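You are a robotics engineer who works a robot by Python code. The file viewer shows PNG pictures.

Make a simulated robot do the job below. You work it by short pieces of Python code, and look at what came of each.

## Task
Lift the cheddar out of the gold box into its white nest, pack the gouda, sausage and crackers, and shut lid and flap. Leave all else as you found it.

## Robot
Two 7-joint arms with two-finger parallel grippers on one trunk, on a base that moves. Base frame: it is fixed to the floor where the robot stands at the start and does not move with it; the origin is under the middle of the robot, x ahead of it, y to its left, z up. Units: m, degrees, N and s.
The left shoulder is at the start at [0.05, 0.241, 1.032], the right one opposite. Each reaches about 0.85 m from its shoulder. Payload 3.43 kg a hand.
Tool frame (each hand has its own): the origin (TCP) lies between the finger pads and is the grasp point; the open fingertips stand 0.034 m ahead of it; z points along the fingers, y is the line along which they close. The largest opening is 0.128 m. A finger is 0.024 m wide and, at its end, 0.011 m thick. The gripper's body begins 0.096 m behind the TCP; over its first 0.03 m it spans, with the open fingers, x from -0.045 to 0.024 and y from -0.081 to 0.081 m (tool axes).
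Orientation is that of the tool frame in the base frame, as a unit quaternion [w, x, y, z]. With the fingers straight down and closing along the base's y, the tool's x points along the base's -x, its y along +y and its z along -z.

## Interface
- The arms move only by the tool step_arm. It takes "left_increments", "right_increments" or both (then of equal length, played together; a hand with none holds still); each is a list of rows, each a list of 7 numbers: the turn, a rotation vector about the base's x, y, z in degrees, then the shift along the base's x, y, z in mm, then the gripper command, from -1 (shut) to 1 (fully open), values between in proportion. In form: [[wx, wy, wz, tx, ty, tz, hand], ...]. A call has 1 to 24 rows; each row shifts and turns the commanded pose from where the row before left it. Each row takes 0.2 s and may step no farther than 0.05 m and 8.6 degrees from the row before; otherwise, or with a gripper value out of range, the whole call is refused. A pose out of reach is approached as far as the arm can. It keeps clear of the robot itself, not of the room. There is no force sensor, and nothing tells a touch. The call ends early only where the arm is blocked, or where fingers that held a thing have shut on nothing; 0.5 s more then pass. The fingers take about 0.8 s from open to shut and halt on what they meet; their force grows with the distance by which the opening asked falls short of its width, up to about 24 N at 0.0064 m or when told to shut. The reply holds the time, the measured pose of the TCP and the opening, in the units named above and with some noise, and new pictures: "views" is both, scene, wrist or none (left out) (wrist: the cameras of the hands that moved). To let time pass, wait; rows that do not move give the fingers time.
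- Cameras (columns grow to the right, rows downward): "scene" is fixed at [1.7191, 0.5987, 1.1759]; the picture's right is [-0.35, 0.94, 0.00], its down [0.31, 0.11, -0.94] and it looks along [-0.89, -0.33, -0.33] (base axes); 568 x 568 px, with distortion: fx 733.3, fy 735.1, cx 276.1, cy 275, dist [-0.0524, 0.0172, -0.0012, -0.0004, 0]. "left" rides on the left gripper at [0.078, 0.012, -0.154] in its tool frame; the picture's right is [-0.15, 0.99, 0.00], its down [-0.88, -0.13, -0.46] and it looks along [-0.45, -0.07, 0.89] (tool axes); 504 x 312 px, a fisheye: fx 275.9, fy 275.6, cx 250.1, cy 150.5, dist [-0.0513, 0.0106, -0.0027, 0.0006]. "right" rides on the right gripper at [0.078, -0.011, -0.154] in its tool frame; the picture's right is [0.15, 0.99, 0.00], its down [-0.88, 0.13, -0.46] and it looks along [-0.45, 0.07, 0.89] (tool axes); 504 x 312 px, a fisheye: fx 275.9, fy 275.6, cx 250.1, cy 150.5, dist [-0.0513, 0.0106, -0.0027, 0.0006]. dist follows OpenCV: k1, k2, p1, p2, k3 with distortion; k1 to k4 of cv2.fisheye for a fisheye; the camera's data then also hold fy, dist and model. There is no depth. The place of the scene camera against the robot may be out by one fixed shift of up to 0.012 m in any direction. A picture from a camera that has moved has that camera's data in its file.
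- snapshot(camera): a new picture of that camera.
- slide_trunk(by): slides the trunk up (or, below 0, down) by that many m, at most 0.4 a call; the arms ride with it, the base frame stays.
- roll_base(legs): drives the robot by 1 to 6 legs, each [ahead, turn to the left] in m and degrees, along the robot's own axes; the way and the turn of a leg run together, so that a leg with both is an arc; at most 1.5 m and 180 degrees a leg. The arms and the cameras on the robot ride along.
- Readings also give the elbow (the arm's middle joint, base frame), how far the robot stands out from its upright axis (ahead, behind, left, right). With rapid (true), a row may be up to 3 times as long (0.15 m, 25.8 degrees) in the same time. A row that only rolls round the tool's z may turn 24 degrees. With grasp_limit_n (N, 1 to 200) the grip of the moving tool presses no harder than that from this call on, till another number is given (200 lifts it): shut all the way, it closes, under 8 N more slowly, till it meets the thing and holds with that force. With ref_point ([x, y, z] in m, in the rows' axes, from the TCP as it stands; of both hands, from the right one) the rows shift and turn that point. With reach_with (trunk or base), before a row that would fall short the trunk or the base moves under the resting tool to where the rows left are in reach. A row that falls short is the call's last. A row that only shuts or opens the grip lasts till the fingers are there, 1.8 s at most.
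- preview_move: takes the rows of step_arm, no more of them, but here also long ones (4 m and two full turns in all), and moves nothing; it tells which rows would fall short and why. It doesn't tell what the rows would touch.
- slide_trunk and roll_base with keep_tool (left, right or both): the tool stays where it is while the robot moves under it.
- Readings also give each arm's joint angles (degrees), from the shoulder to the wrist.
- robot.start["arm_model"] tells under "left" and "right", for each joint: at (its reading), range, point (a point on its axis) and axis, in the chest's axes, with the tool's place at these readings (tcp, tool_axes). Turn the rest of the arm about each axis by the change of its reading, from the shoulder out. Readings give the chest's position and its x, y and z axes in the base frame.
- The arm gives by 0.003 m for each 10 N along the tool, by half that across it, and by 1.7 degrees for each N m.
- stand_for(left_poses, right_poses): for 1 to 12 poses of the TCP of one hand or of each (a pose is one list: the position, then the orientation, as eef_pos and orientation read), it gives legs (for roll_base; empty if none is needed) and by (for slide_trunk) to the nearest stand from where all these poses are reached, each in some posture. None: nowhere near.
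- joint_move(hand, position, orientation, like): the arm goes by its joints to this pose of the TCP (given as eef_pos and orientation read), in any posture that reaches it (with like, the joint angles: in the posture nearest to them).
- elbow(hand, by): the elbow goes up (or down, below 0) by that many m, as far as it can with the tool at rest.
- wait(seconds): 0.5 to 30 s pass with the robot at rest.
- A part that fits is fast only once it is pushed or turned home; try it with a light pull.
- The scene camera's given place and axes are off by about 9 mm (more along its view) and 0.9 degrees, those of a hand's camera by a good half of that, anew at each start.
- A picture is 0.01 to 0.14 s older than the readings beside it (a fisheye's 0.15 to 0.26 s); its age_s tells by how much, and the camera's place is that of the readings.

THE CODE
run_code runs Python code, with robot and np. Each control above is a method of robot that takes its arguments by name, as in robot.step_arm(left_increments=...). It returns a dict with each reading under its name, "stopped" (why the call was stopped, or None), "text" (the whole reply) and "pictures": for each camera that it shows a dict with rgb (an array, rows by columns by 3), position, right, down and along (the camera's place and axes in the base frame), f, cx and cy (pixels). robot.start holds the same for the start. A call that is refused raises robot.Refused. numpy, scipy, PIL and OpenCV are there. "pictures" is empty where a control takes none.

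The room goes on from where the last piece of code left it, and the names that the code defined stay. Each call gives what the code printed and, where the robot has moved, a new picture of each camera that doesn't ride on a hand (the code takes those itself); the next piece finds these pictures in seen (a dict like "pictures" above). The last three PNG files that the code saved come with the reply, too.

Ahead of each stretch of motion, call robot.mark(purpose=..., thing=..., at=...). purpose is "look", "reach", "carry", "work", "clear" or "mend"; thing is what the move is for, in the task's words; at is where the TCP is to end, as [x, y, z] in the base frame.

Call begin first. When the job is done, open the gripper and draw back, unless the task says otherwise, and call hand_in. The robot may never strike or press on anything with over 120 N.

Request:
begin()

```text
The code runs in /workdir/runs/start0.
time_s: 0.0
left_eef_pos: [0.4487, 0.3275, 1.0458]
left_orientation: [0.0, -0.001, 1.0, 0.0]
left_grip_width: 0.1283
left_joint angles: [-29.9, 135.9, 45.9, 84.6, 128.1, -98.2, 26.9]
left_elbow: [0.1755, 0.4477, 1.2253]
right_eef_pos: [0.46, -0.0765, 1.0779]
right_orientation: [-0.001, -0.001, 1.0, 0.001]
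right_grip_width: 0.1282
right_joint angles: [118.2, 15.3, -79.4, 69.4, -68.9, 115.2, -118.6]
right_elbow: [0.315, -0.3054, 1.1814]
trunk travel left (down, up): [-0.203, 0.198]
robot x, y, heading: [-0.0001, 0.0004, 0.1]
stands out: [0.507, 0.28, 0.52, 0.372]
chest position: [-0.0005, 0.0002, 1.0324]
chest axes: [[1.0, 0.0, 0.0], [0.0, 1.0, 0.0], [0.0, 0.0, 1.0]]
at 0 s; pictures: scene
```

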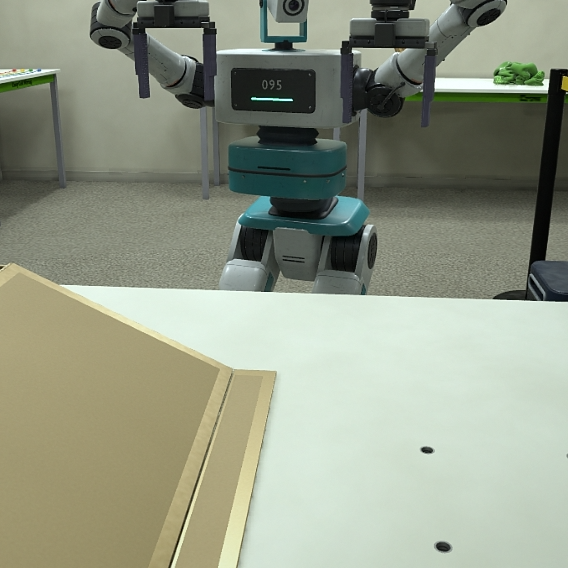

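```python
from PIL import Image
import cv2
print(robot.start.keys())
print(robot.start['text'])
def save(p,name,scale=2):
    im=Image.fromarray(p['rgb']); im=im.resize((im.width*scale,im.height*scale),Image.LANCZOS); im.save(name)
P={}
for c in ['left','right']:
    r=robot.snapshot(camera=c)
    p=r['pictures'][c]; P[c+'0']=p
    print({k:v for k,v in p.items() if k!='rgb'})
    save(p,c+'.png')
print(robot.start['arm_model'])
```

```text
dict_keys(['stopped', 'text', 'time_s', 'left_eef_pos', 'left_orientation', 'left_grip_width', 'left_joint angles', 'left_elbow', 'right_eef_pos', 'right_orientation', 'right_grip_width', 'right_joint angles', 'right_elbow', 'trunk travel left (down, up)', 'robot x, y, heading', 'stands out', 'chest position', 'chest axes', 'pictures', 'arm_model'])
time_s: 0.0
left_eef_pos: [0.4487, 0.3275, 1.0458]
left_orientation: [0.0, -0.001, 1.0, 0.0]
left_grip_width: 0.1283
left_joint angles: [-29.9, 135.9, 45.9, 84.6, 128.1, -98.2, 26.9]
left_elbow: [0.1755, 0.4477, 1.2253]
right_eef_pos: [0.46, -0.0765, 1.0779]
right_orientation: [-0.001, -0.001, 1.0, 0.001]
right_grip_width: 0.1282
right_joint angles: [118.2, 15.3, -79.4, 69.4, -68.9, 115.2, -118.6]
right_elbow: [0.315, -0.3054, 1.1814]
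trunk travel left (down, up): [-0.203, 0.198]
robot x, y, heading: [-0.0001, 0.0004, 0.1]
stands out: [0.507, 0.28, 0.52, 0.372]
chest position: [-0.0005, 0.0002, 1.0324]
chest axes: [[1.0, 0.0, 0.0], [0.0, 1.0, 0.0], [0.0, 0.0, 1.0]]
{'position': array([0.3719, 0.3386, 1.1998]), 'right': array([1.457e-01, 9.893e-01, 6.000e-04]), 'down': array([ 0.8801, -0.1298,  0.4567]), 'along': array([ 0.4519, -0.0661, -0.8896]), 'f': 275.9, 'cx': 250.1, 'cy': 150.5, 'fy': 275.6, 'dist': array([-0.0513,  0.0106, -0.0027,  0.0006]), 'model': 'fisheye', 'age_s': 0.188}
{'position': array([ 0.3835, -0.0892,  1.2316]), 'right': array([-0.1459,  0.9893,  0.0012]), 'down': array([0.8805, 0.1293, 0.4561]), 'along': array([ 0.4511,  0.0676, -0.8899]), 'f': 275.9, 'cx': 250.1, 'cy': 150.5, 'fy': 275.6, 'dist': array([-0.0513,  0.0106, -0.0027,  0.0006]), 'model': 'fisheye', 'age_s': 0.183}
{'left': {'at': [-29.95, 135.9, 45.86, 84.58, 128.13, -98.22, 26.94], 'range': [[-66.0, 170.0], [-23.0, 147.0], [-147.0, 147.0], [2.0, 144.0], [-164.0, 164.0], [-115.0, 115.0], [-172.0, 172.0]], 'point': [[0.05, 0.1767, 0.0], [0.05, 0.2411, 0.0], [0.0833, 0.3059, 0.0579], [0.1782, 0.4466, 0.1946], [0.2685, 0.4185, 0.2206], [0.4485, 0.3272, 0.2498], [0.4486, 0.3272, 0.1948]], 'axis': [[0.0, -1.0, 0.0], [0.8665, 0.0, -0.4992], [-0.3585, -0.696, -0.6222], [0.3799, 0.5001, -0.7782], [-0.8828, 0.4474, -0.1435], [-0.452, -0.892, -0.0003], [-0.0006, -0.0001, 1.0]], 'slides': [False, False, False, False, False, False, False], 'tcp': [0.4487, 0.3272, 0.0138], 'tool_axes': [[-1.0, -0.0011, -0.0006], [-0.0011, 1.0, 0.0001], [0.0006, 0.0001, -1.0]]}, 'right': {'at': [118.19, 15.31, -79.44, 69.36, -68.87, 115.16, -118.57], 'range': [[-66.0, 170.0], [-23.0, 147.0], [-147.0, 147.0], [2.0, 144.0], [-164.0, 164.0], [-115.0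, 115.0], [-172.0, 172.0]], 'point': [[0.05, -0.1768, 0.0], [0.05, -0.2412, 0.0], [0.1291, -0.2657, 0.0424], [0.3164, -0.304, 0.1469], [0.3728, -0.2394, 0.1944], [0.4611, -0.0774, 0.2814], [0.4612, -0.0773, 0.2264]], 'axis': [[0.0, -1.0, 0.0], [0.4724, 0.0, -0.8814], [0.8501, -0.264, 0.4556], [-0.507, -0.1767, 0.8436], [0.4327, 0.7943, 0.4264], [-0.8781, 0.4785, -0.0002], [0.0008, 0.0012, -1.0]], 'slides': [False, False, False, False, False, False, False], 'tcp': [0.4613, -0.0771, 0.0454], 'tool_axes': [[-1.0, 0.0003, -0.0008], [0.0003, 1.0, 0.0012], [0.0008, 0.0012, -1.0]]}}
at 0 s; pictures: left.png, right.png
```

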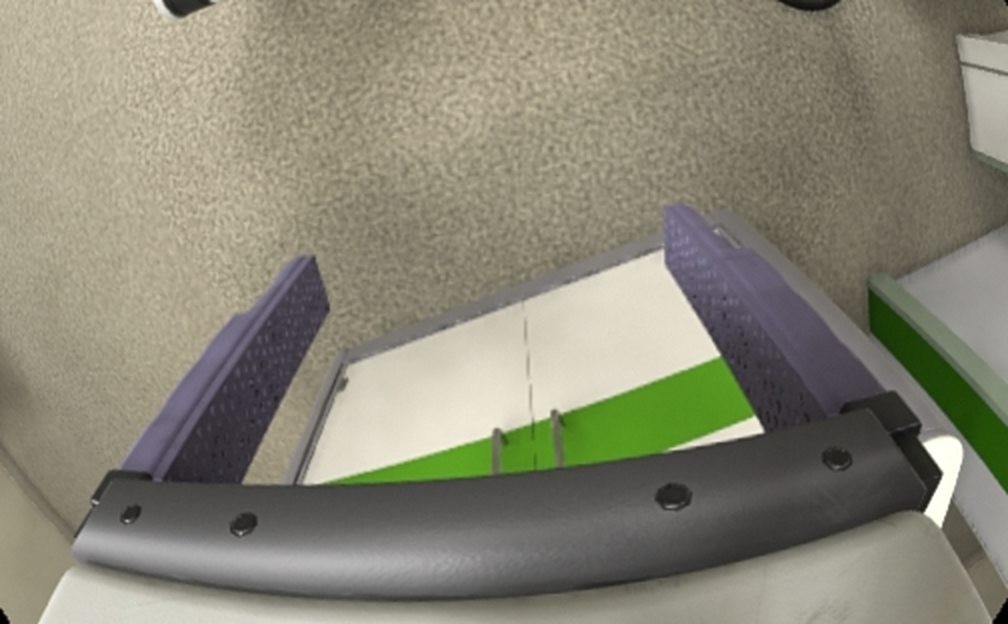

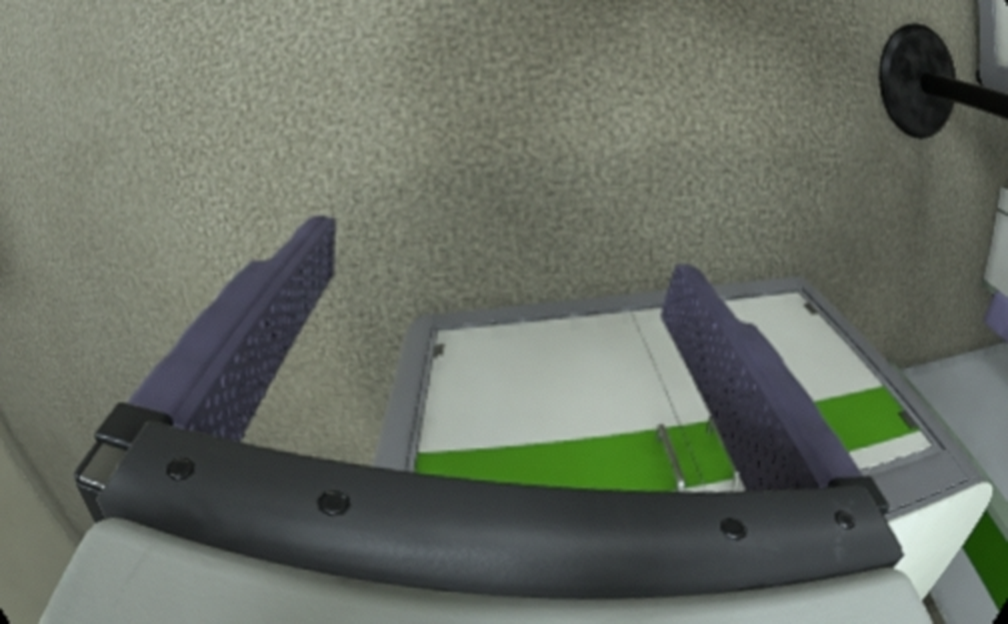

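```python
from scipy.spatial.transform import Rotation as R
np.set_printoptions(precision=4,suppress=True,linewidth=150)
def ray(p,uv):
    K=np.array([[p['f'],0,p['cx']],[0,p.get('fy',p['f']),p['cy']],[0,0,1.]])
    pt=np.array(uv,float).reshape(-1,1,2)
    if p.get('model')=='fisheye':
        n=cv2.fisheye.undistortPoints(pt,K,np.array(p['dist'],float)).reshape(2)
    else:
        n=cv2.undistortPoints(pt,K,np.array(p['dist'],float)).reshape(2)
    d=n[0]*np.array(p['right'])+n[1]*np.array(p['down'])+np.array(p['along'])
    return np.array(p['position']),d/np.linalg.norm(d)
def proj(p,X):
    K=np.array([[p['f'],0,p['cx']],[0,p.get('fy',p['f']),p['cy']],[0,0,1.]])
    X=np.array(X,float).reshape(-1,3)-np.array(p['position'])
    c=np.stack([X@p['right'],X@p['down'],X@p['along']],1)
    if p.get('model')=='fisheye':
        r=np.hypot(c[:,0],c[:,1]); th=np.arctan2(r,c[:,2]); k=p['dist']
        td=th*(1+k[0]*th**2+k[1]*th**4+k[2]*th**6+k[3]*th**8)
        s=td/np.maximum(r,1e-9)
        return np.stack([K[0,0]*c[:,0]*s+K[0,2],K[1,1]*c[:,1]*s+K[1,2]],1)
    return cv2.projectPoints(c,np.zeros(3),np.zeros(3),K,np.array(p['dist'],float))[0].reshape(-1,2)
def onz(p,uv,z):
    o,d=ray(p,uv); return o+d*(z-o[2])/d[2]
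def tri(obs):
    A=np.zeros((3,3));b=np.zeros(3)
    for p,uv in obs:
        o,d=ray(p,uv);M=np.eye(3)-np.outer(d,d);A+=M;b+=M@o
    X=np.linalg.solve(A,b)
    return X,[np.round(np.linalg.norm(proj(p,X)[0]-uv),1) for p,uv in obs]
L=P['left0'];Rr=P['right0'];S=robot.start['pictures']['scene'];P['scene0']=S
print({k:v for k,v in S.items() if k!='rgb'})
h=lambda a,b:(a/2-.25,b/2-.25)
print('corner',tri([(L,h(960,440)),(Rr,h(990,487))]))
print('door ll',tri([(L,h(347,364)),(Rr,h(436,332))]))
print('door mid',tri([(L,h(524,302)),(Rr,h(632,313))]))
print('handle',tri([(L,h(497,431)),(Rr,h(661,427))]))
for uv in [(345,350),(725,210)]: print(onz(L,h(*uv),0))
for uv in [(420,315),(803,280)]: print(onz(Rr,h(*uv),0))
for z in [.75,.8,.85,.9,.95]:
    print(z,[onz(S,uv,z) for uv in [(65,285),(300,292),(567,302),(427,450),(443,547)]])
save(S,'s.png')
```

```text
{'position': array([1.7191, 0.5987, 1.1759]), 'right': array([-0.3453,  0.9385,  0.    ]), 'down': array([ 0.31  ,  0.1141, -0.9439]), 'along': array([-0.8858, -0.3259, -0.3303]), 'f': 733.3, 'cx': 276.1, 'cy': 275.0, 'fy': 735.1, 'dist': array([-0.0524,  0.0172, -0.0012, -0.0004,  0.    ]), 'model': 'radial', 'age_s': 0.079}
corner (array([0.8311, 0.8662, 0.8419]), [np.float64(2.6), np.float64(1.9)])
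door ll (array([ 1.0523, -0.144 ,  0.1026]), [np.float64(1.2), np.float64(1.2)])
door mid (array([0.938 , 0.3086, 0.1056]), [np.float64(0.3), np.float64(0.3)])
handle (array([0.9107, 0.254 , 0.5658]), [np.float64(0.1), np.float64(0.1)])
[ 1.0643 -0.1803  0.    ]
[0.814 0.823 0.   ]
[ 1.0763 -0.1945  0.    ]
[0.8187 0.828  0.    ]
0.75 [array([ 0.7492, -0.1402,  0.75  ]), array([0.6428, 0.2447, 0.75  ]), array([0.5392, 0.6615, 0.75  ]), array([1.0432, 0.5189, 0.75  ]), array([1.1899, 0.5568, 0.75  ])]
0.8 [array([ 0.8631, -0.0535,  0.8   ]), array([0.7692, 0.2863, 0.8   ]), array([0.6777, 0.6541, 0.8   ]), array([1.1226, 0.5283, 0.8   ]), array([1.252 , 0.5617, 0.8   ])]
0.85 [array([0.977 , 0.0333, 0.85  ]), array([0.8955, 0.3278, 0.85  ]), array([0.8162, 0.6467, 0.85  ]), array([1.2019, 0.5376, 0.85  ]), array([1.3142, 0.5666, 0.85  ])]
0.9 [array([1.0908, 0.12  , 0.9   ]), array([1.0219, 0.3694, 0.9   ]), array([0.9548, 0.6394, 0.9   ]), array([1.2813, 0.547 , 0.9   ]), array([1.3763, 0.5716, 0.9   ])]
0.95 [array([1.2047, 0.2068, 0.95  ]), array([1.1482, 0.4109, 0.95  ]), array([1.0933, 0.632 , 0.95  ]), array([1.3606, 0.5564, 0.95  ]), array([1.4384, 0.5765, 0.95  ])]
at 0 s; pictures: s.png
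```

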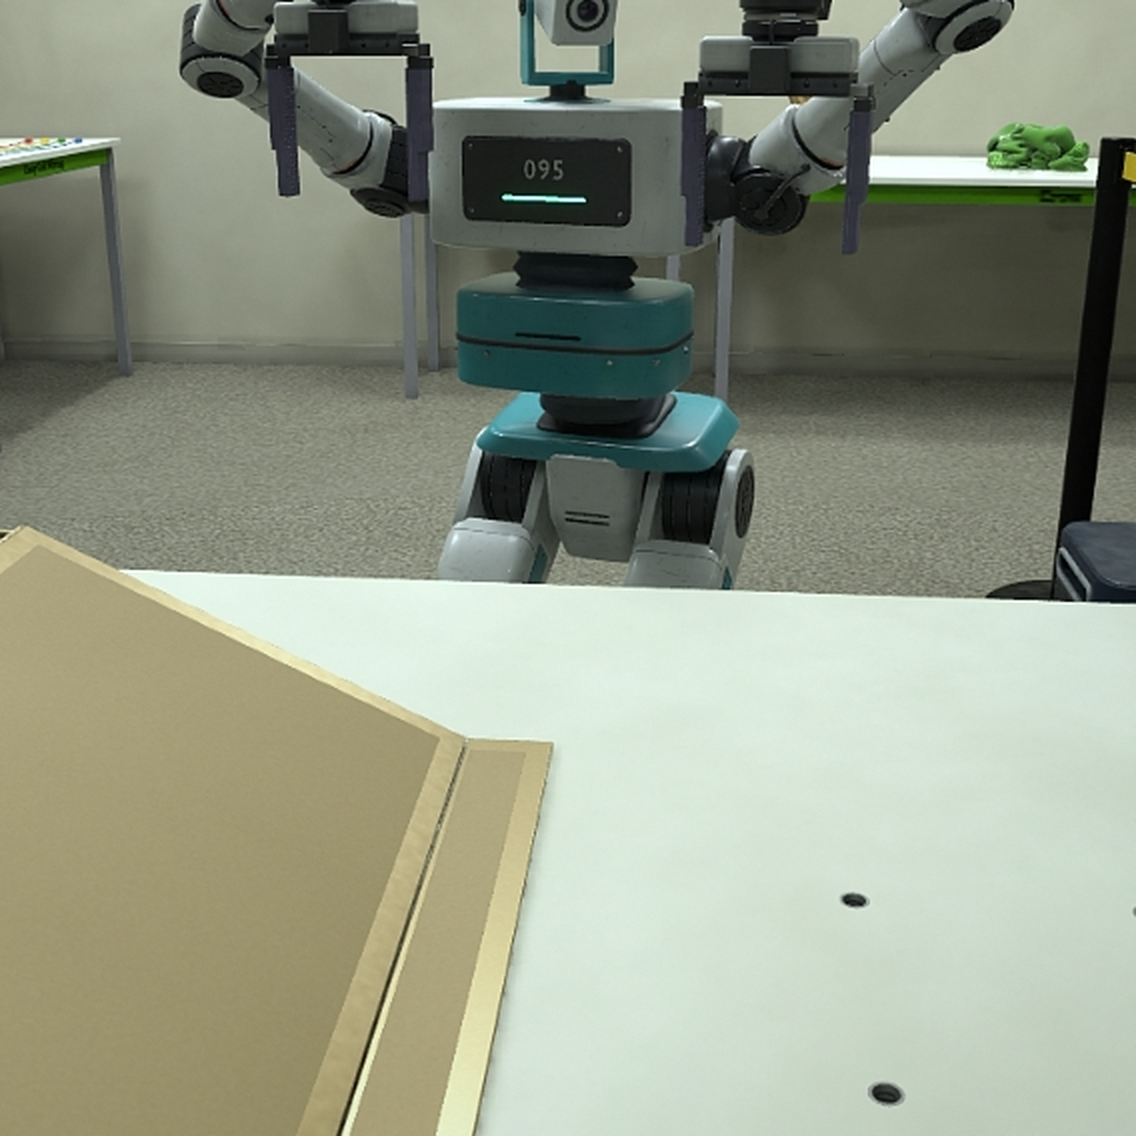

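```python
for zt in [.84,.85,.86]:
    a=onz(S,h(465,739),zt+.003); b=onz(S,h(341,1135),zt+.003); c=onz(S,h(552,743),zt+.003); c2=onz(S,h(473,1135),zt+.003)
    e1=onz(S,h(130,570),zt); e2=onz(S,h(1135,603),zt)
    print(zt,a,b,c,'fold heading',np.degrees(np.arctan2(*(b-a)[[1,0]])),np.degrees(np.arctan2(*(c2-c)[[1,0]])),'flap end',np.degrees(np.arctan2(*(c-a)[[1,0]])),np.linalg.norm(c-a),'edge',np.degrees(np.arctan2(*(e2-e1)[[1,0]])))
    n=(b-a)/np.linalg.norm(b-a)
    o,d=ray(S,h(22,527)); H=o+d*((a-o)@n)/(d@n); print(' hinge',H,np.linalg.norm(H-a))
```

```text
0.84 [1.1106 0.3278 0.843 ] [1.3855 0.4031 0.843 ] [1.0996 0.3704 0.843 ] fold heading 15.325534890079856 15.013069565101128 flap end 104.46575984706915 0.04401716692004699 edge 104.83813780295758
 hinge [1.1684 0.1168 0.9489] 0.2430697918474375
0.85 [1.1289 0.3359 0.853 ] [1.3955 0.409  0.853 ] [1.1182 0.3773 0.853 ] fold heading 15.325534890079867 15.01306956510113 flap end 104.46575984706885 0.04269493300836037 edge 104.83813780295758
 hinge [1.1849 0.1313 0.9558] 0.23576820603045232
0.86 [1.1471 0.3441 0.863 ] [1.4056 0.4149 0.863 ] [1.1368 0.3841 0.863 ] fold heading 15.325534890079856 15.013069565101112 flap end 104.46575984706914 0.041372699096673814 edge 104.83813780295756
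 hinge [1.2015 0.1458 0.9626] 0.2284666202134671
at 0 s; pictures: none, as the robot has not moved
```

```python
from scipy.spatial.transform import Slerp
ST=dict(robot.start)
def upd(r):
    global ST
    ST={**ST,**r}
    if r.get('stopped'): print('STOPPED:',r['stopped'])
    return r
def q2R(q): return R.from_quat([q[1],q[2],q[3],q[0]])
def R2q(r):
    x,y,z,w=r.as_quat(); return [float(w),float(x),float(y),float(z)]
def pose(hn): return np.array(ST[hn+'_eef_pos'],float),q2R(ST[hn+'_orientation'])
G={'left':1.0,'right':1.0}
def gw(w): return float(np.clip(2*w/0.128-1,-1,1))
def rows_for(hn,wps,step=0.04,ang=7.5,start=None):
    # wps: list of (pos,rot,grip[,step])
    p,r=start if start else pose(hn); g=G[hn]; rows=[]
    for w in wps:
        p2=np.array(w[0],float) if w[0] is not None else p; r2=w[1] if w[1] is not None else r; g2=w[2] if len(w)>2 and w[2] is not None else g
        st=w[3] if len(w)>3 else step
        rv=(r2*r.inv()).as_rotvec(degrees=True)
        n=max(1,int(np.ceil(np.linalg.norm(p2-p)/st-1e-6)),int(np.ceil(np.linalg.norm(rv)/ang-1e-6)))
        for i in range(n): rows.append([*map(float,rv/n),*map(float,(p2-p)/n*1000),float(g2)])
        p,r,g=p2,r2,g2
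    return rows
def play(hn,rows,**kw):
    for i in range(0,len(rows),24):
        r=upd(robot.step_arm(**{hn+'_increments':rows[i:i+24]},**kw)); G[hn]=rows[min(i+23,len(rows)-1)][6]
        if r.get('stopped'): break
    print(hn,ST[hn+'_eef_pos'],ST[hn+'_orientation'],'w',ST[hn+'_grip_width'],'j',ST[hn+'_joint angles'],'t',ST['time_s'])
    return r
def snap(c,name,scale=2,rot=True):
    p=robot.snapshot(camera=c)['pictures'][c]; P[name]=p; save(p,name+'.png',scale); return p
DOWN=q2R([0,0,1,0])
robot.mark(purpose='look',thing='gold box and the food on the bench',at=[0.56,-0.10,1.29])
upd(robot.slide_trunk(by=0.15))
p,r=pose('right')
rows=rows_for('right',[([0.56,-0.10,1.29],R.from_euler('y',-40,degrees=True)*DOWN,1)])
print(robot.preview_move(right_increments=rows)['text'])
play('right',rows)
snap('right','r1',3);
```

```text
every row is in reach
right [0.5608, -0.1009, 1.2918] [0.342, 0.0, 0.94, 0.0] w 0.1282 j [128.9, 24.1, -89.8, 83.5, -91.0, 89.7, -120.6] t 4.0
at 4 s; pictures: scene, r1.png
```

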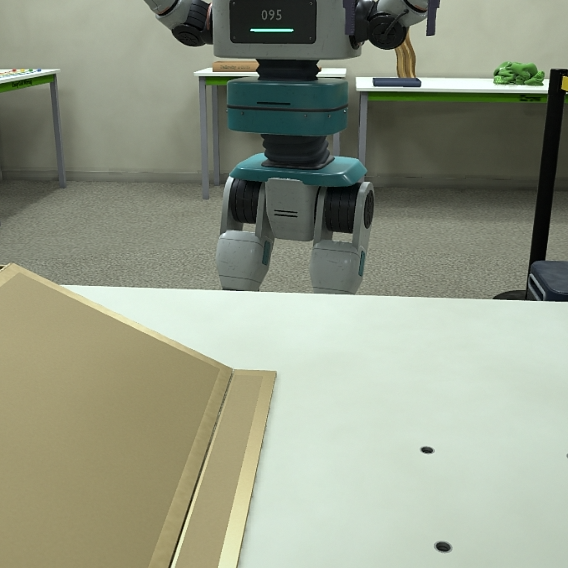

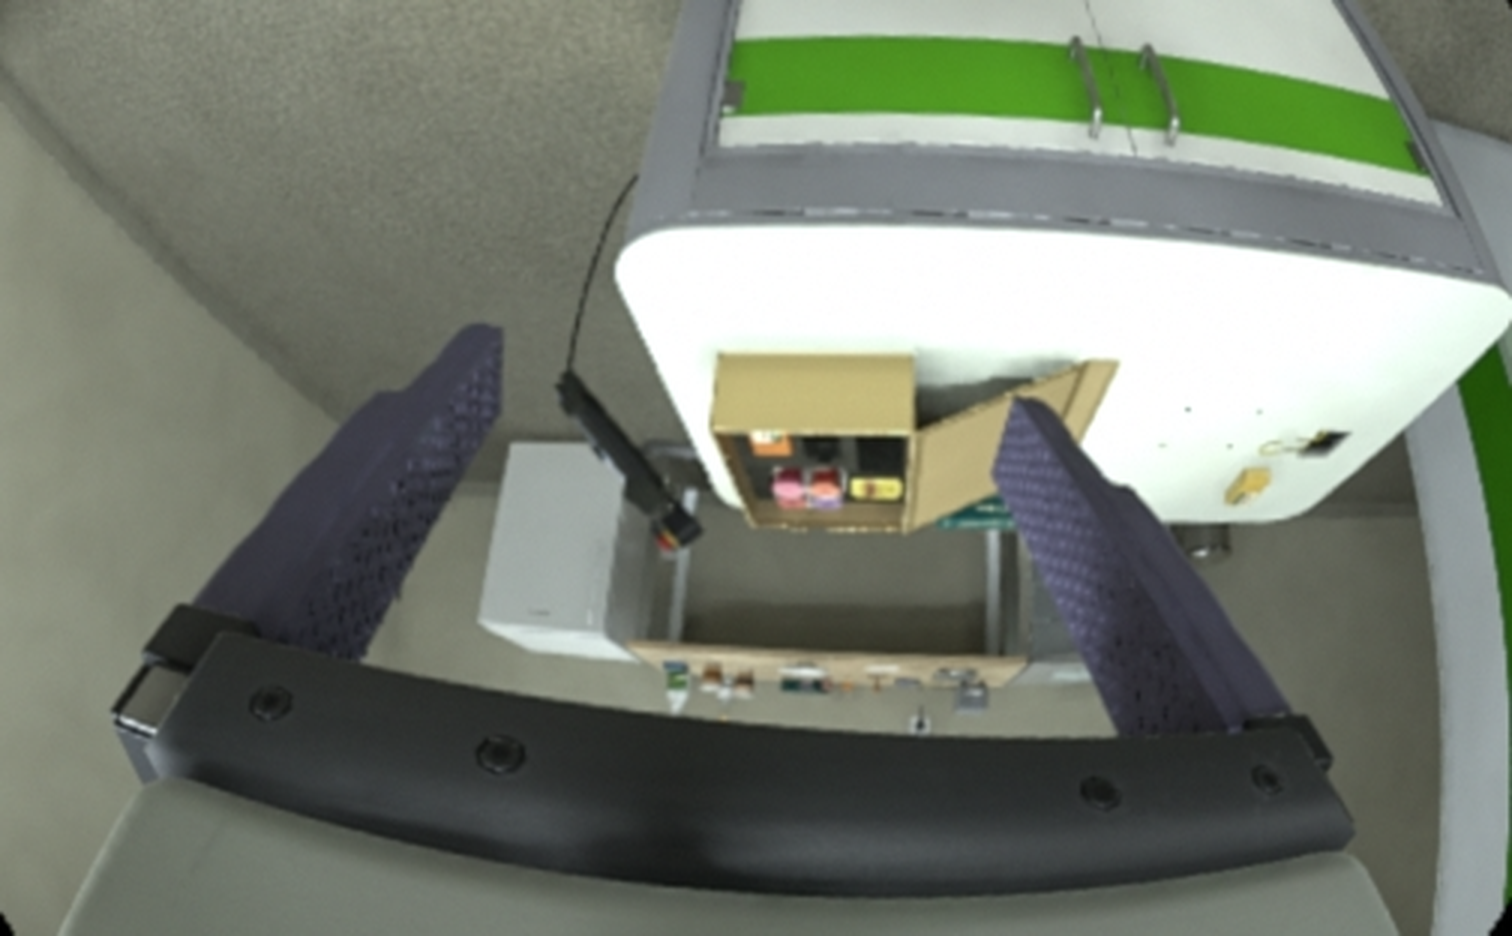

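```python
def crop(p,box,name,scale=8,rot=False):
    im=Image.fromarray(p['rgb']).crop(box); im=im.resize((im.width*scale,im.height*scale),Image.BICUBIC)
    if rot: im=im.rotate(180)
    im.save(name)
def avgsnap(c,name,n=6):
    ps=[robot.snapshot(camera=c)['pictures'][c] for _ in range(n)]
    p=dict(ps[-1]); p['rgb']=np.clip(np.mean([q['rgb'].astype(float) for q in ps],0)+.5,0,255).astype(np.uint8)
    for k in ['position','right','down','along']: p[k]=np.mean([q[k] for q in ps],0)
    P[name]=p; return p
p=avgsnap('right','r1')
crop(p,(200,100,480,250),'a.png',5,True)
crop(p,(205,200,355,250),'b.png',10,True)
crop(p,(230,130,350,185),'c.png',12,True)
t=lambda a,b:((a+.5)/3-.5,(b+.5)/3-.5)
print('flap corner',tri([(p,t(1118,362)),(S,h(552,743))]))
print('hinge',tri([(p,t(915,430)),(S,h(22,527))]))
print('hole',tri([(p,t(1188,409)),(S,h(854,900))]),tri([(p,t(1162,444)),(S,h(886,1094))]))
```

```text
flap corner (array([1.1437, 0.3769, 0.8626]), [np.float64(2.5), np.float64(10.1)])
hinge (array([1.1947, 0.1295, 0.9624]), [np.float64(2.7), np.float64(10.0)])
hole (array([1.2251, 0.5353, 0.861 ]), [np.float64(1.3), np.float64(7.3)]) (array([1.3354, 0.5621, 0.8623]), [np.float64(1.5), np.float64(11.2)])
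at 4 s; pictures: a.png, b.png, c.png
```

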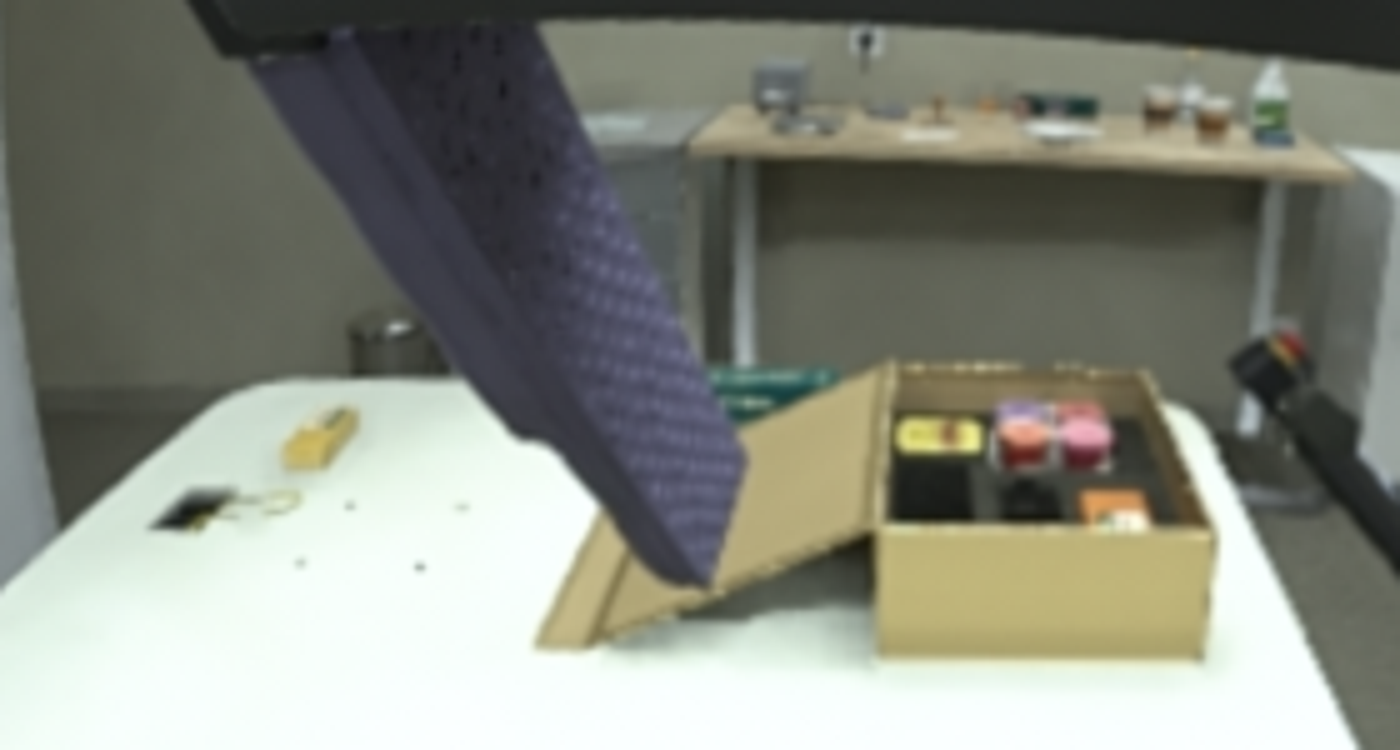

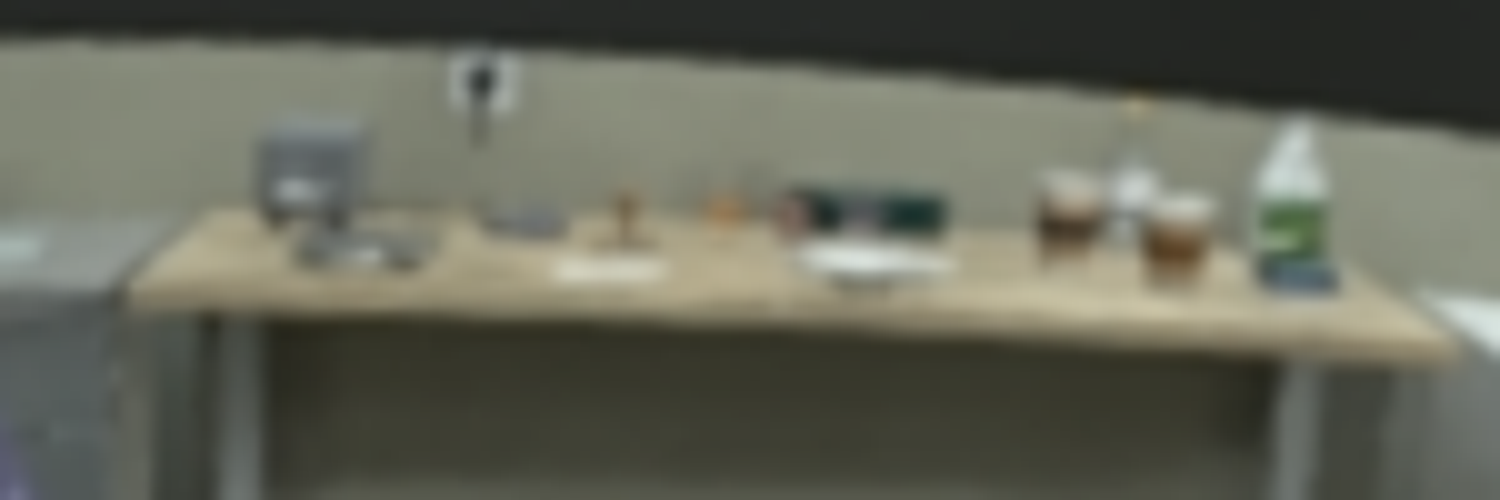

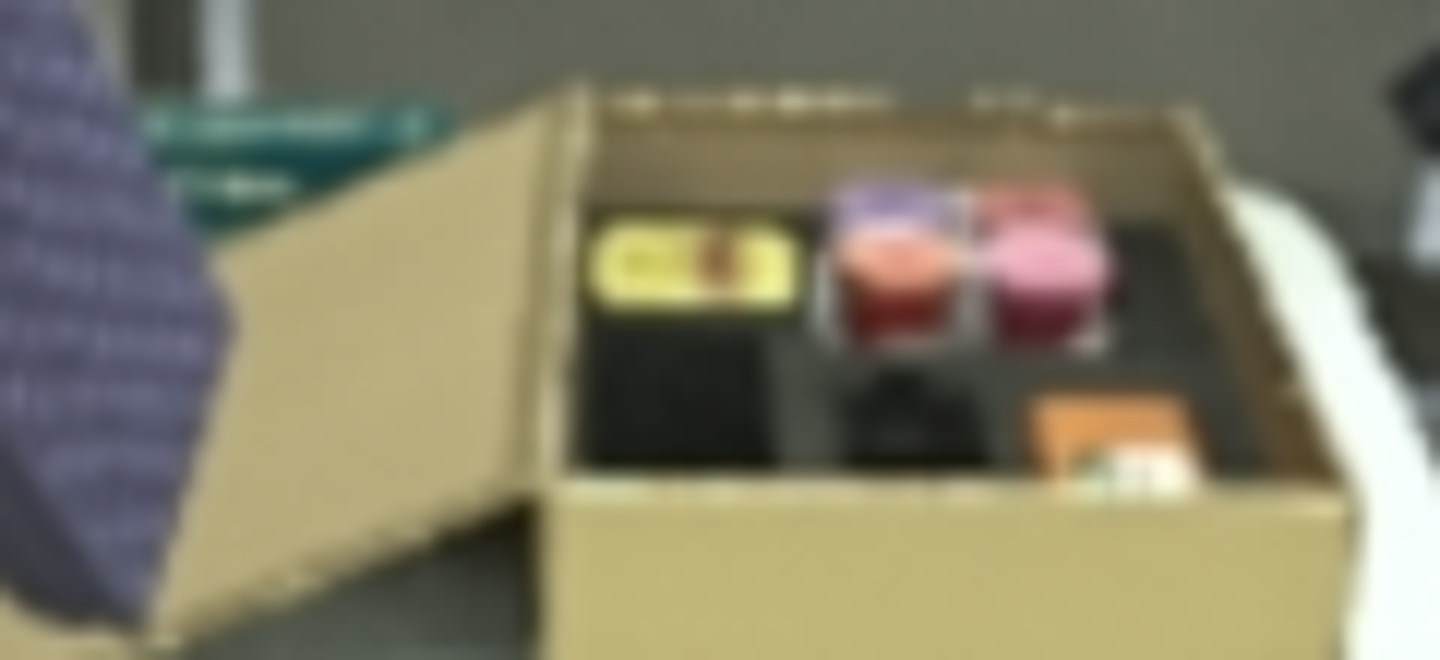

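```python
p=avgsnap('left','l1'); crop(p,(0,0,504,312),'a.png',3,True)
p=avgsnap('scene','s1'); crop(p,(0,20,284,130),'b.png',5); crop(p,(284,20,568,320),'c.png',4)
```

```text
at 4 s; pictures: a.png, b.png, c.png
```

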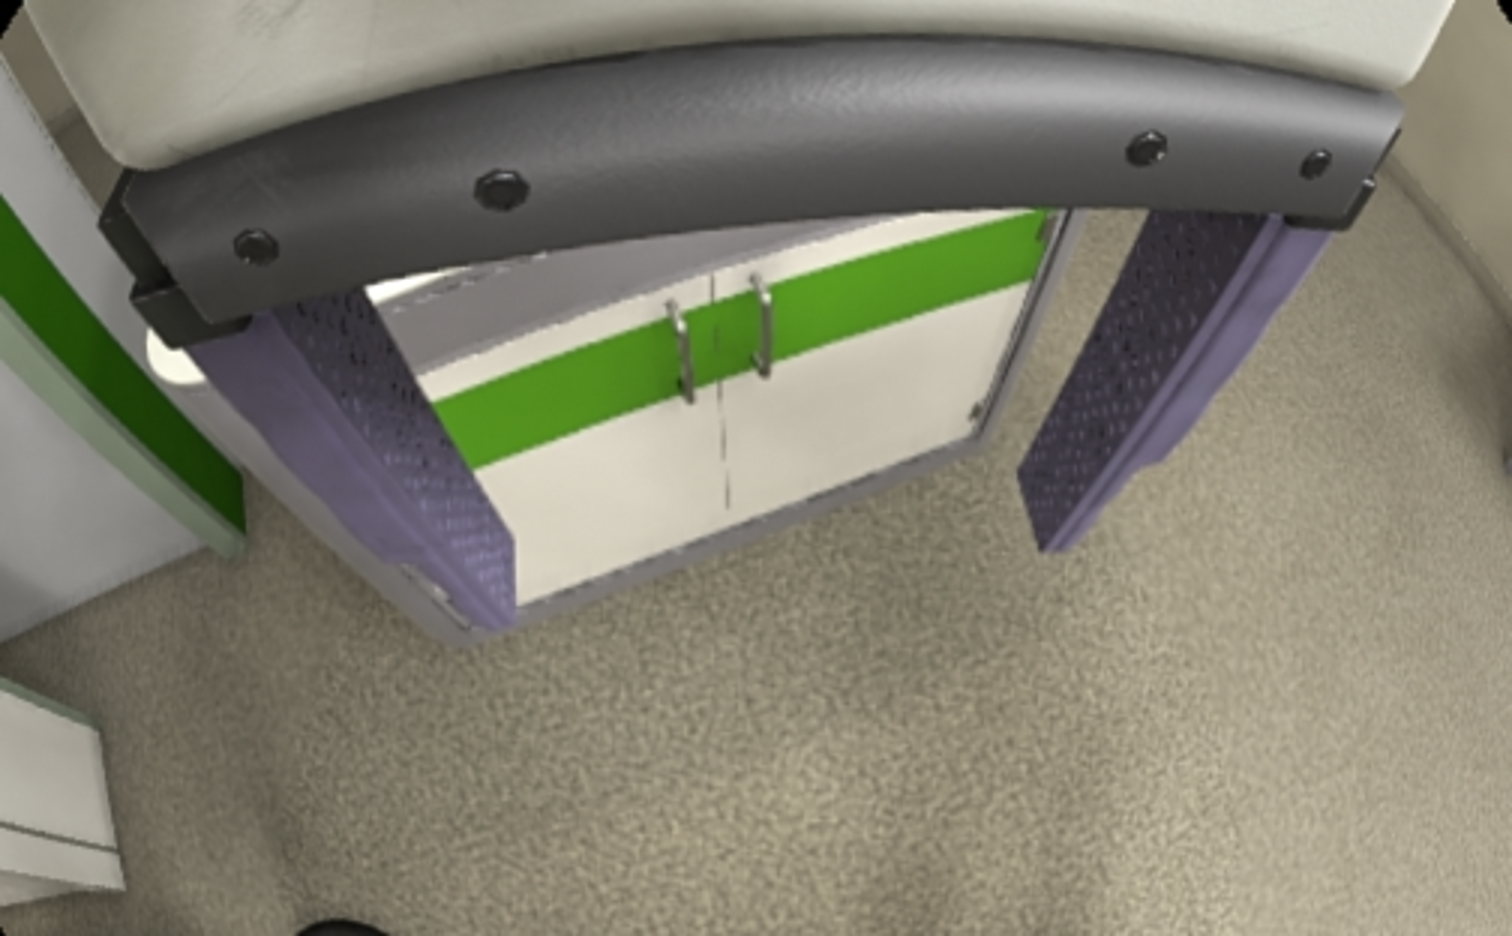

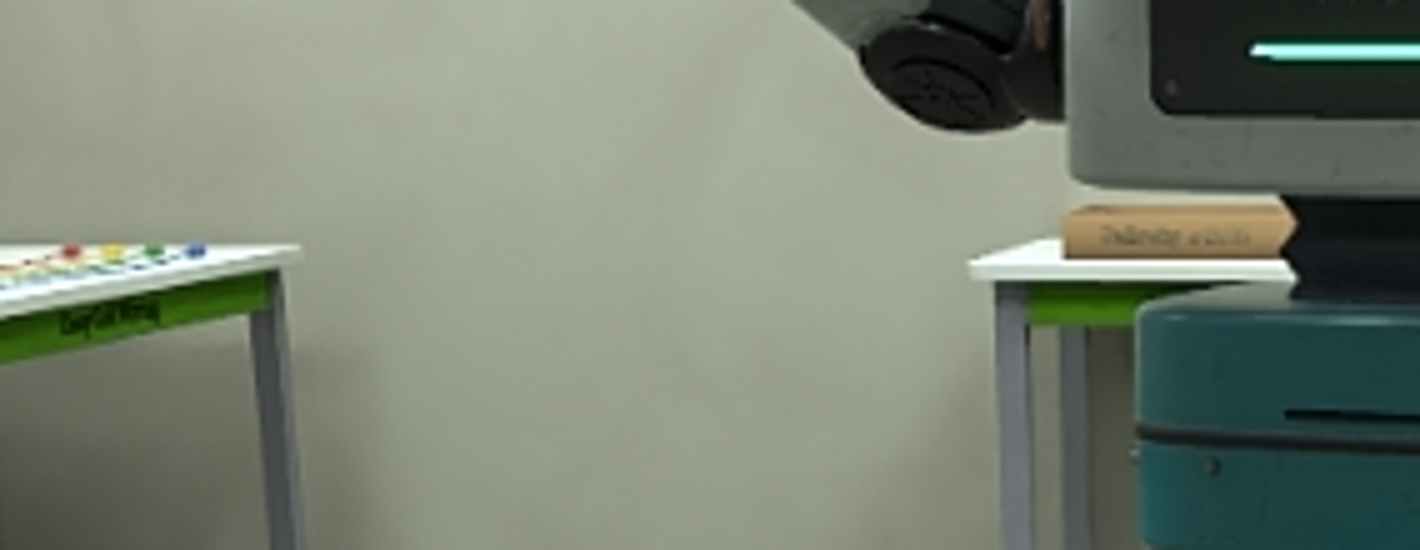

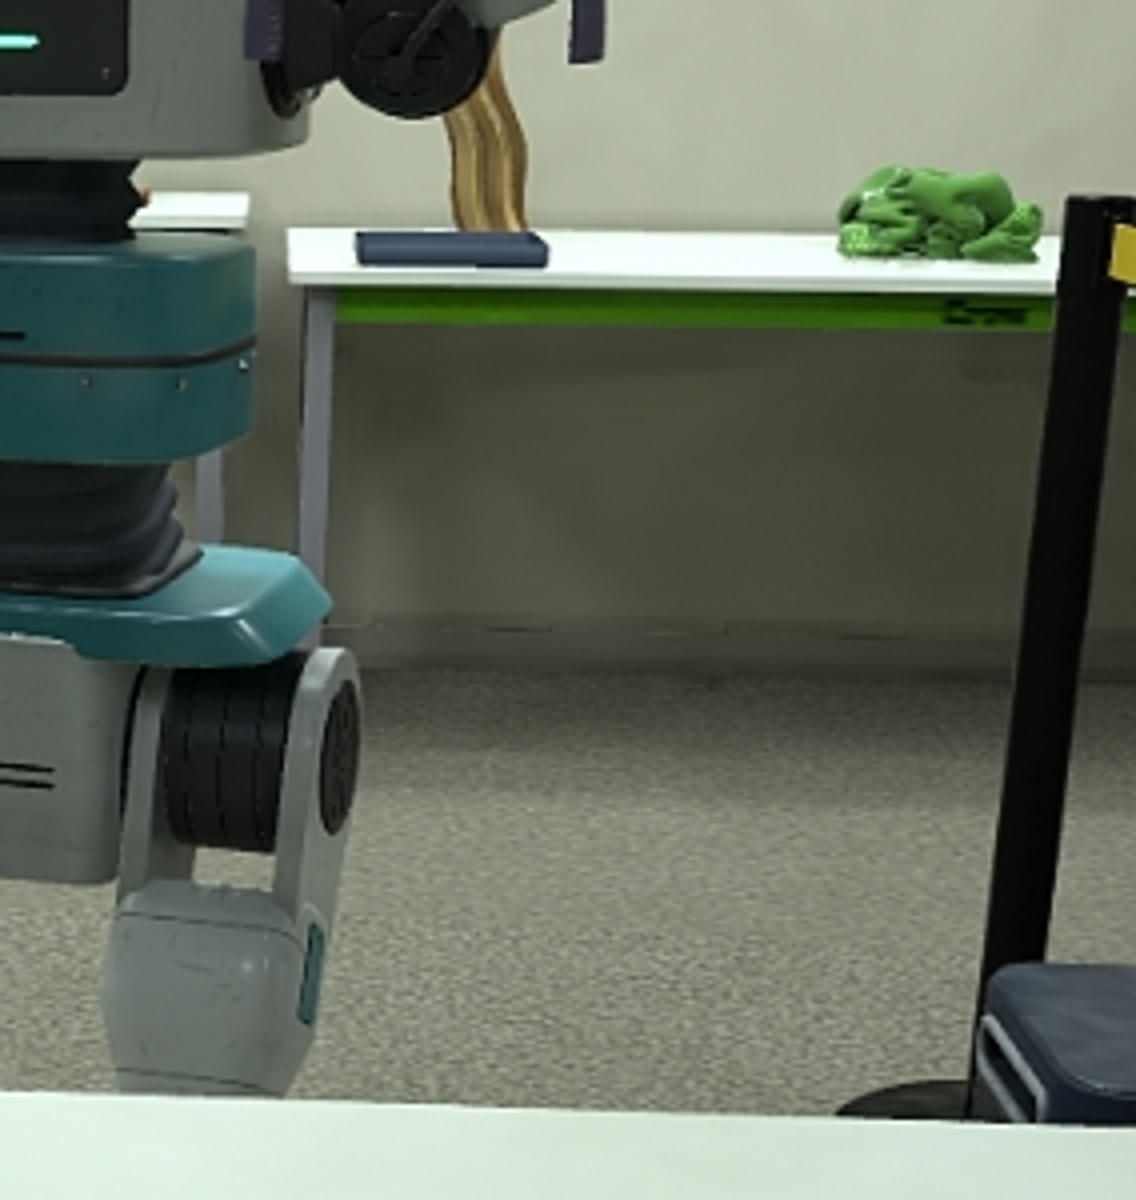

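```python
TH=np.radians(15.0); U=np.array([np.cos(TH),np.sin(TH),0]); V=np.array([-np.sin(TH),np.cos(TH),0]); Z=np.array([0,0,1.])
def B(X): X=np.array(X); return np.array([X@U,X@V,X[2]])
def W(u,v,z): return u*U+v*V+z*Z
def ortho(p,z,u0,u1,v0,v1,res=0.001,grid=0.05,name=None,gamma=1):
    us=np.arange(u1,u0,-res); vs=np.arange(v1,v0,-res)
    vv,uu=np.meshgrid(vs,us); X=uu[...,None]*U+vv[...,None]*V+z*Z
    uv=proj(p,X.reshape(-1,3)).reshape(*uu.shape,2).astype(np.float32)
    src=(255*(p['rgb']/255.)**gamma).astype(np.uint8)
    im=cv2.remap(src,uv[...,0],uv[...,1],cv2.INTER_CUBIC)
    if grid:
        for u in np.arange(np.ceil(u0/grid)*grid,u1,grid):
            y=int(round((u1-u)/res)); cv2.putText(im,'%.2f'%u,(0,y+4),0,.4,(255,0,0),1)
            for v in np.arange(np.ceil(v0/grid)*grid,v1,grid):
                x=int(round((v1-v)/res)); cv2.drawMarker(im,(x,y),(0,120,255),cv2.MARKER_CROSS,5,1)
        for v in np.arange(np.ceil(v0/grid)*grid,v1,grid):
            x=int(round((v1-v)/res)); cv2.putText(im,'%.2f'%v,(x-18,10),0,.4,(255,0,0),1)
    if name: Image.fromarray(im).save(name)
    return im
ortho(P['r1'],.86,.9,2.1,-.8,.8,.0013,.1,'a.png')
q=dict(P['r1']); q['rgb']=(255*(q['rgb']/255.)**2.5).astype(np.uint8); crop(q,(280,100,390,185),'b.png',12,True)
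crop(P['r1'],(0,0,504,312),'c.png',3,True)
```

```text
at 4 s; pictures: a.png, b.png, c.png
```

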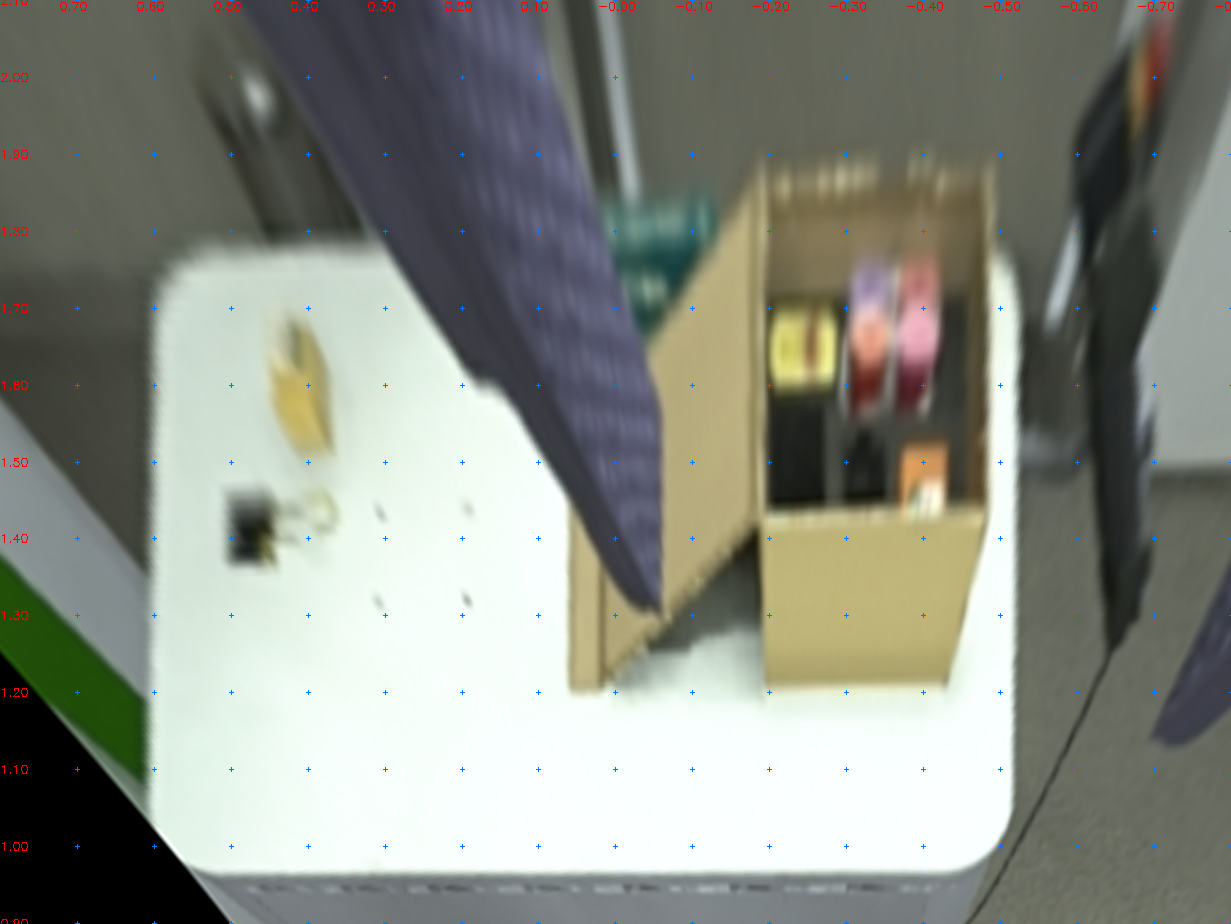

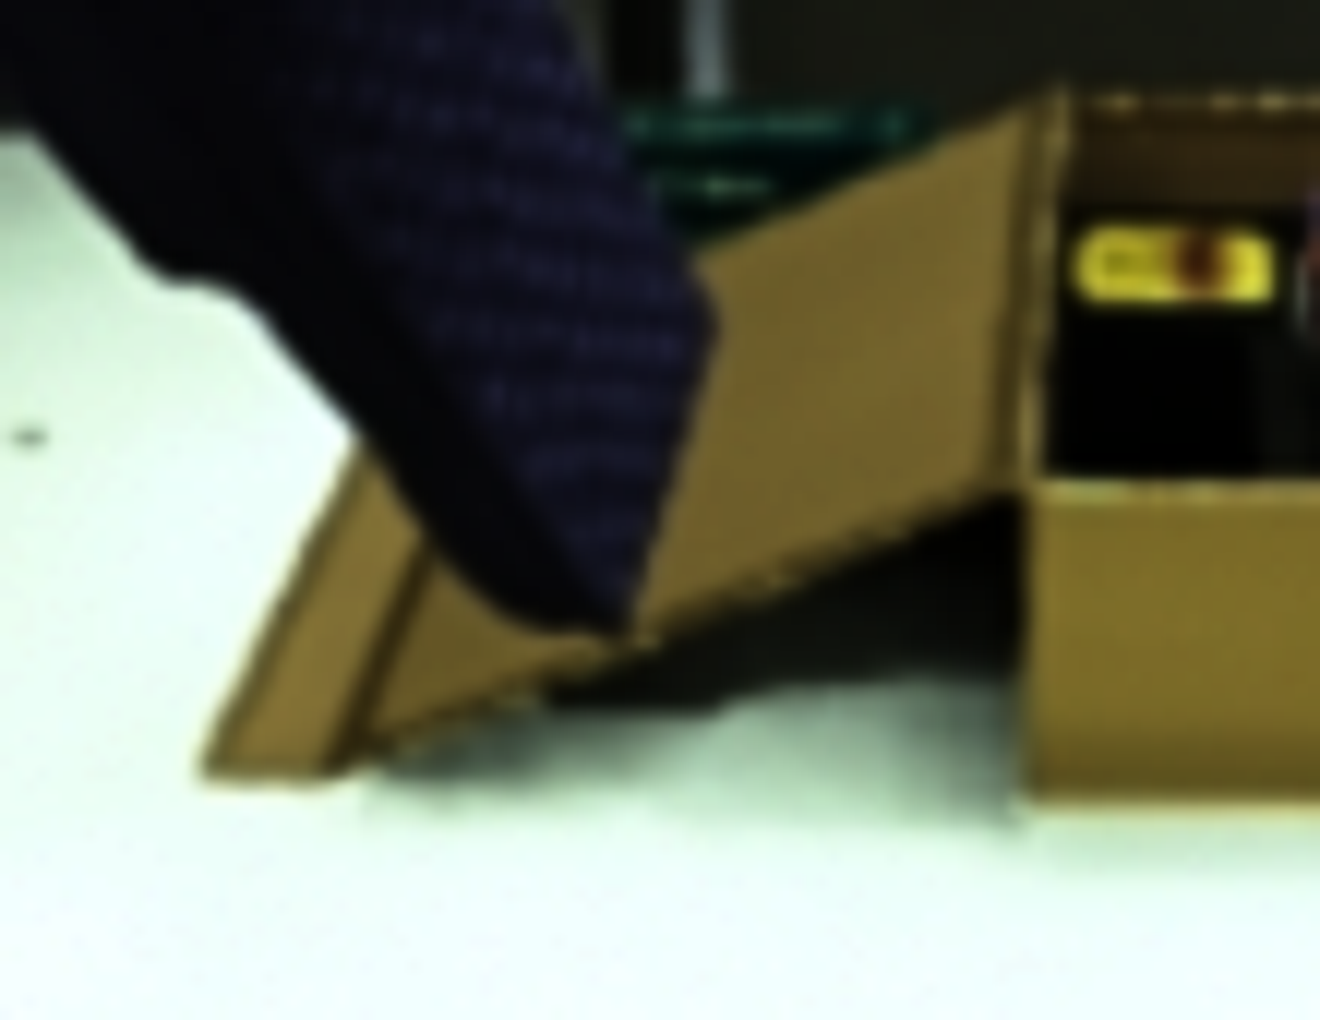

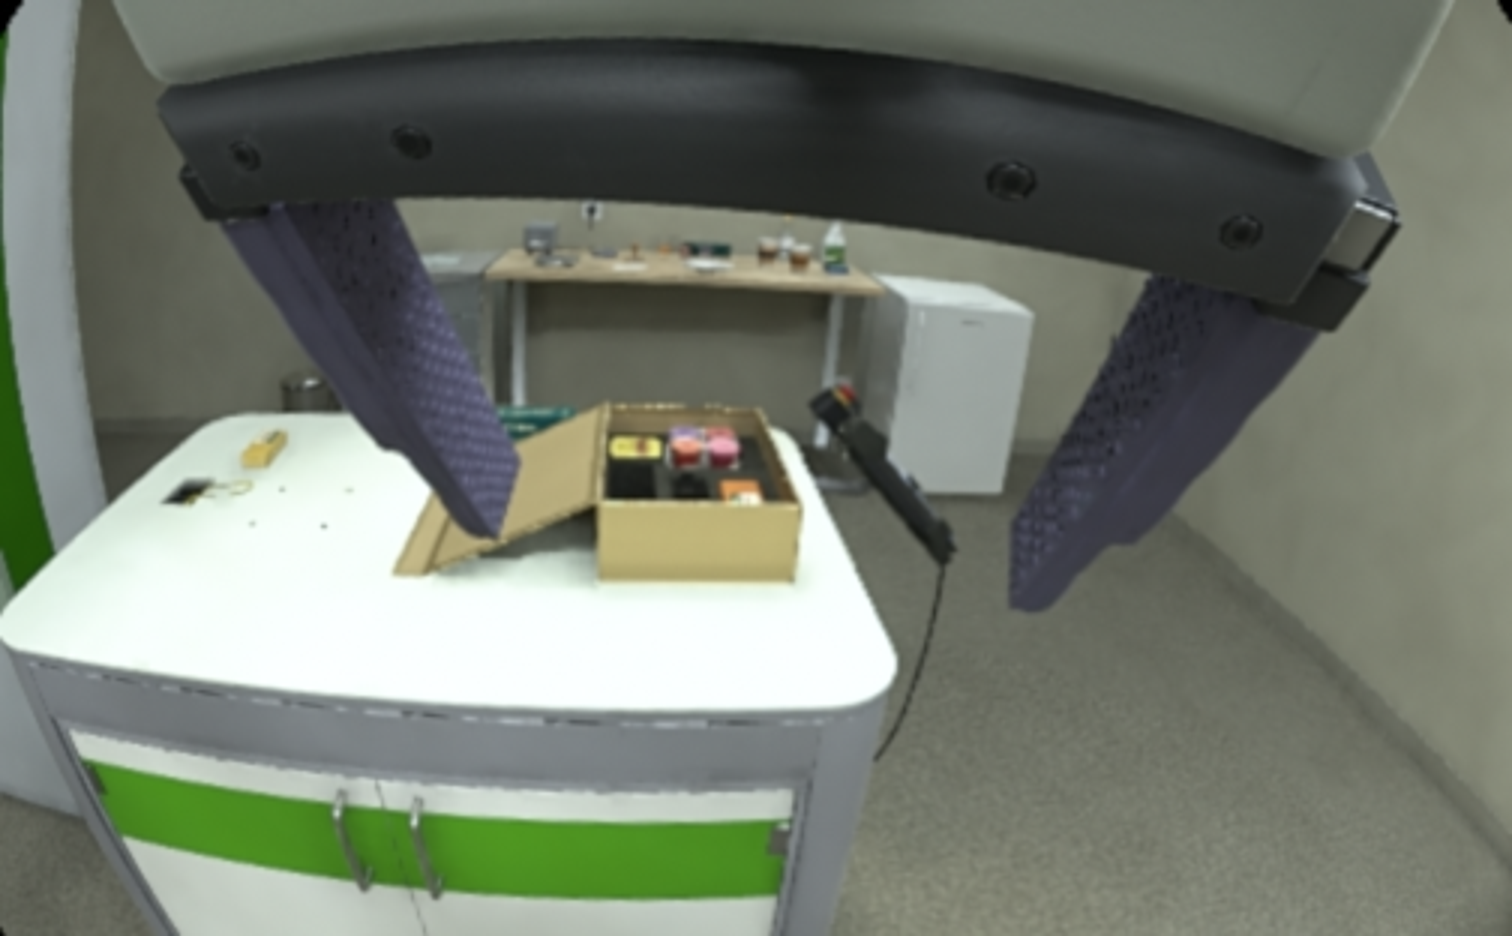

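```python
tgt=[0.62,0.42,1.42]
rot=R.from_euler('z',-10,degrees=True)*R.from_euler('y',-42,degrees=True)*DOWN
rows=rows_for('left',[(tgt,rot,1)])
pv=robot.preview_move(left_increments=rows)['text'];print(pv)
if 'every row' in pv:
    robot.mark(purpose='look',thing='white nest behind the gold box',at=tgt)
    play('left',rows)
    p=avgsnap('left','l2'); crop(p,(0,0,504,312),'a.png',3,True)
    ortho(p,.86,.9,2.1,-.8,.8,.0013,.1,'b.png')
```

```text
left hand would fall short: row 8 (row 8: joint 2 at its end (1 is at the shoulder); short by 0.039 m and 5.0 degrees; no clear posture reaches the last pose from here; it does with the base 0.1 m ahead and 0.0 to the left; it does with the tool turned by [6.0, -12.0, 7.0] degrees about the base axes; with reach_with the robot looks for a place from which the rows are in reach)
at 4 s; pictures: scene
```

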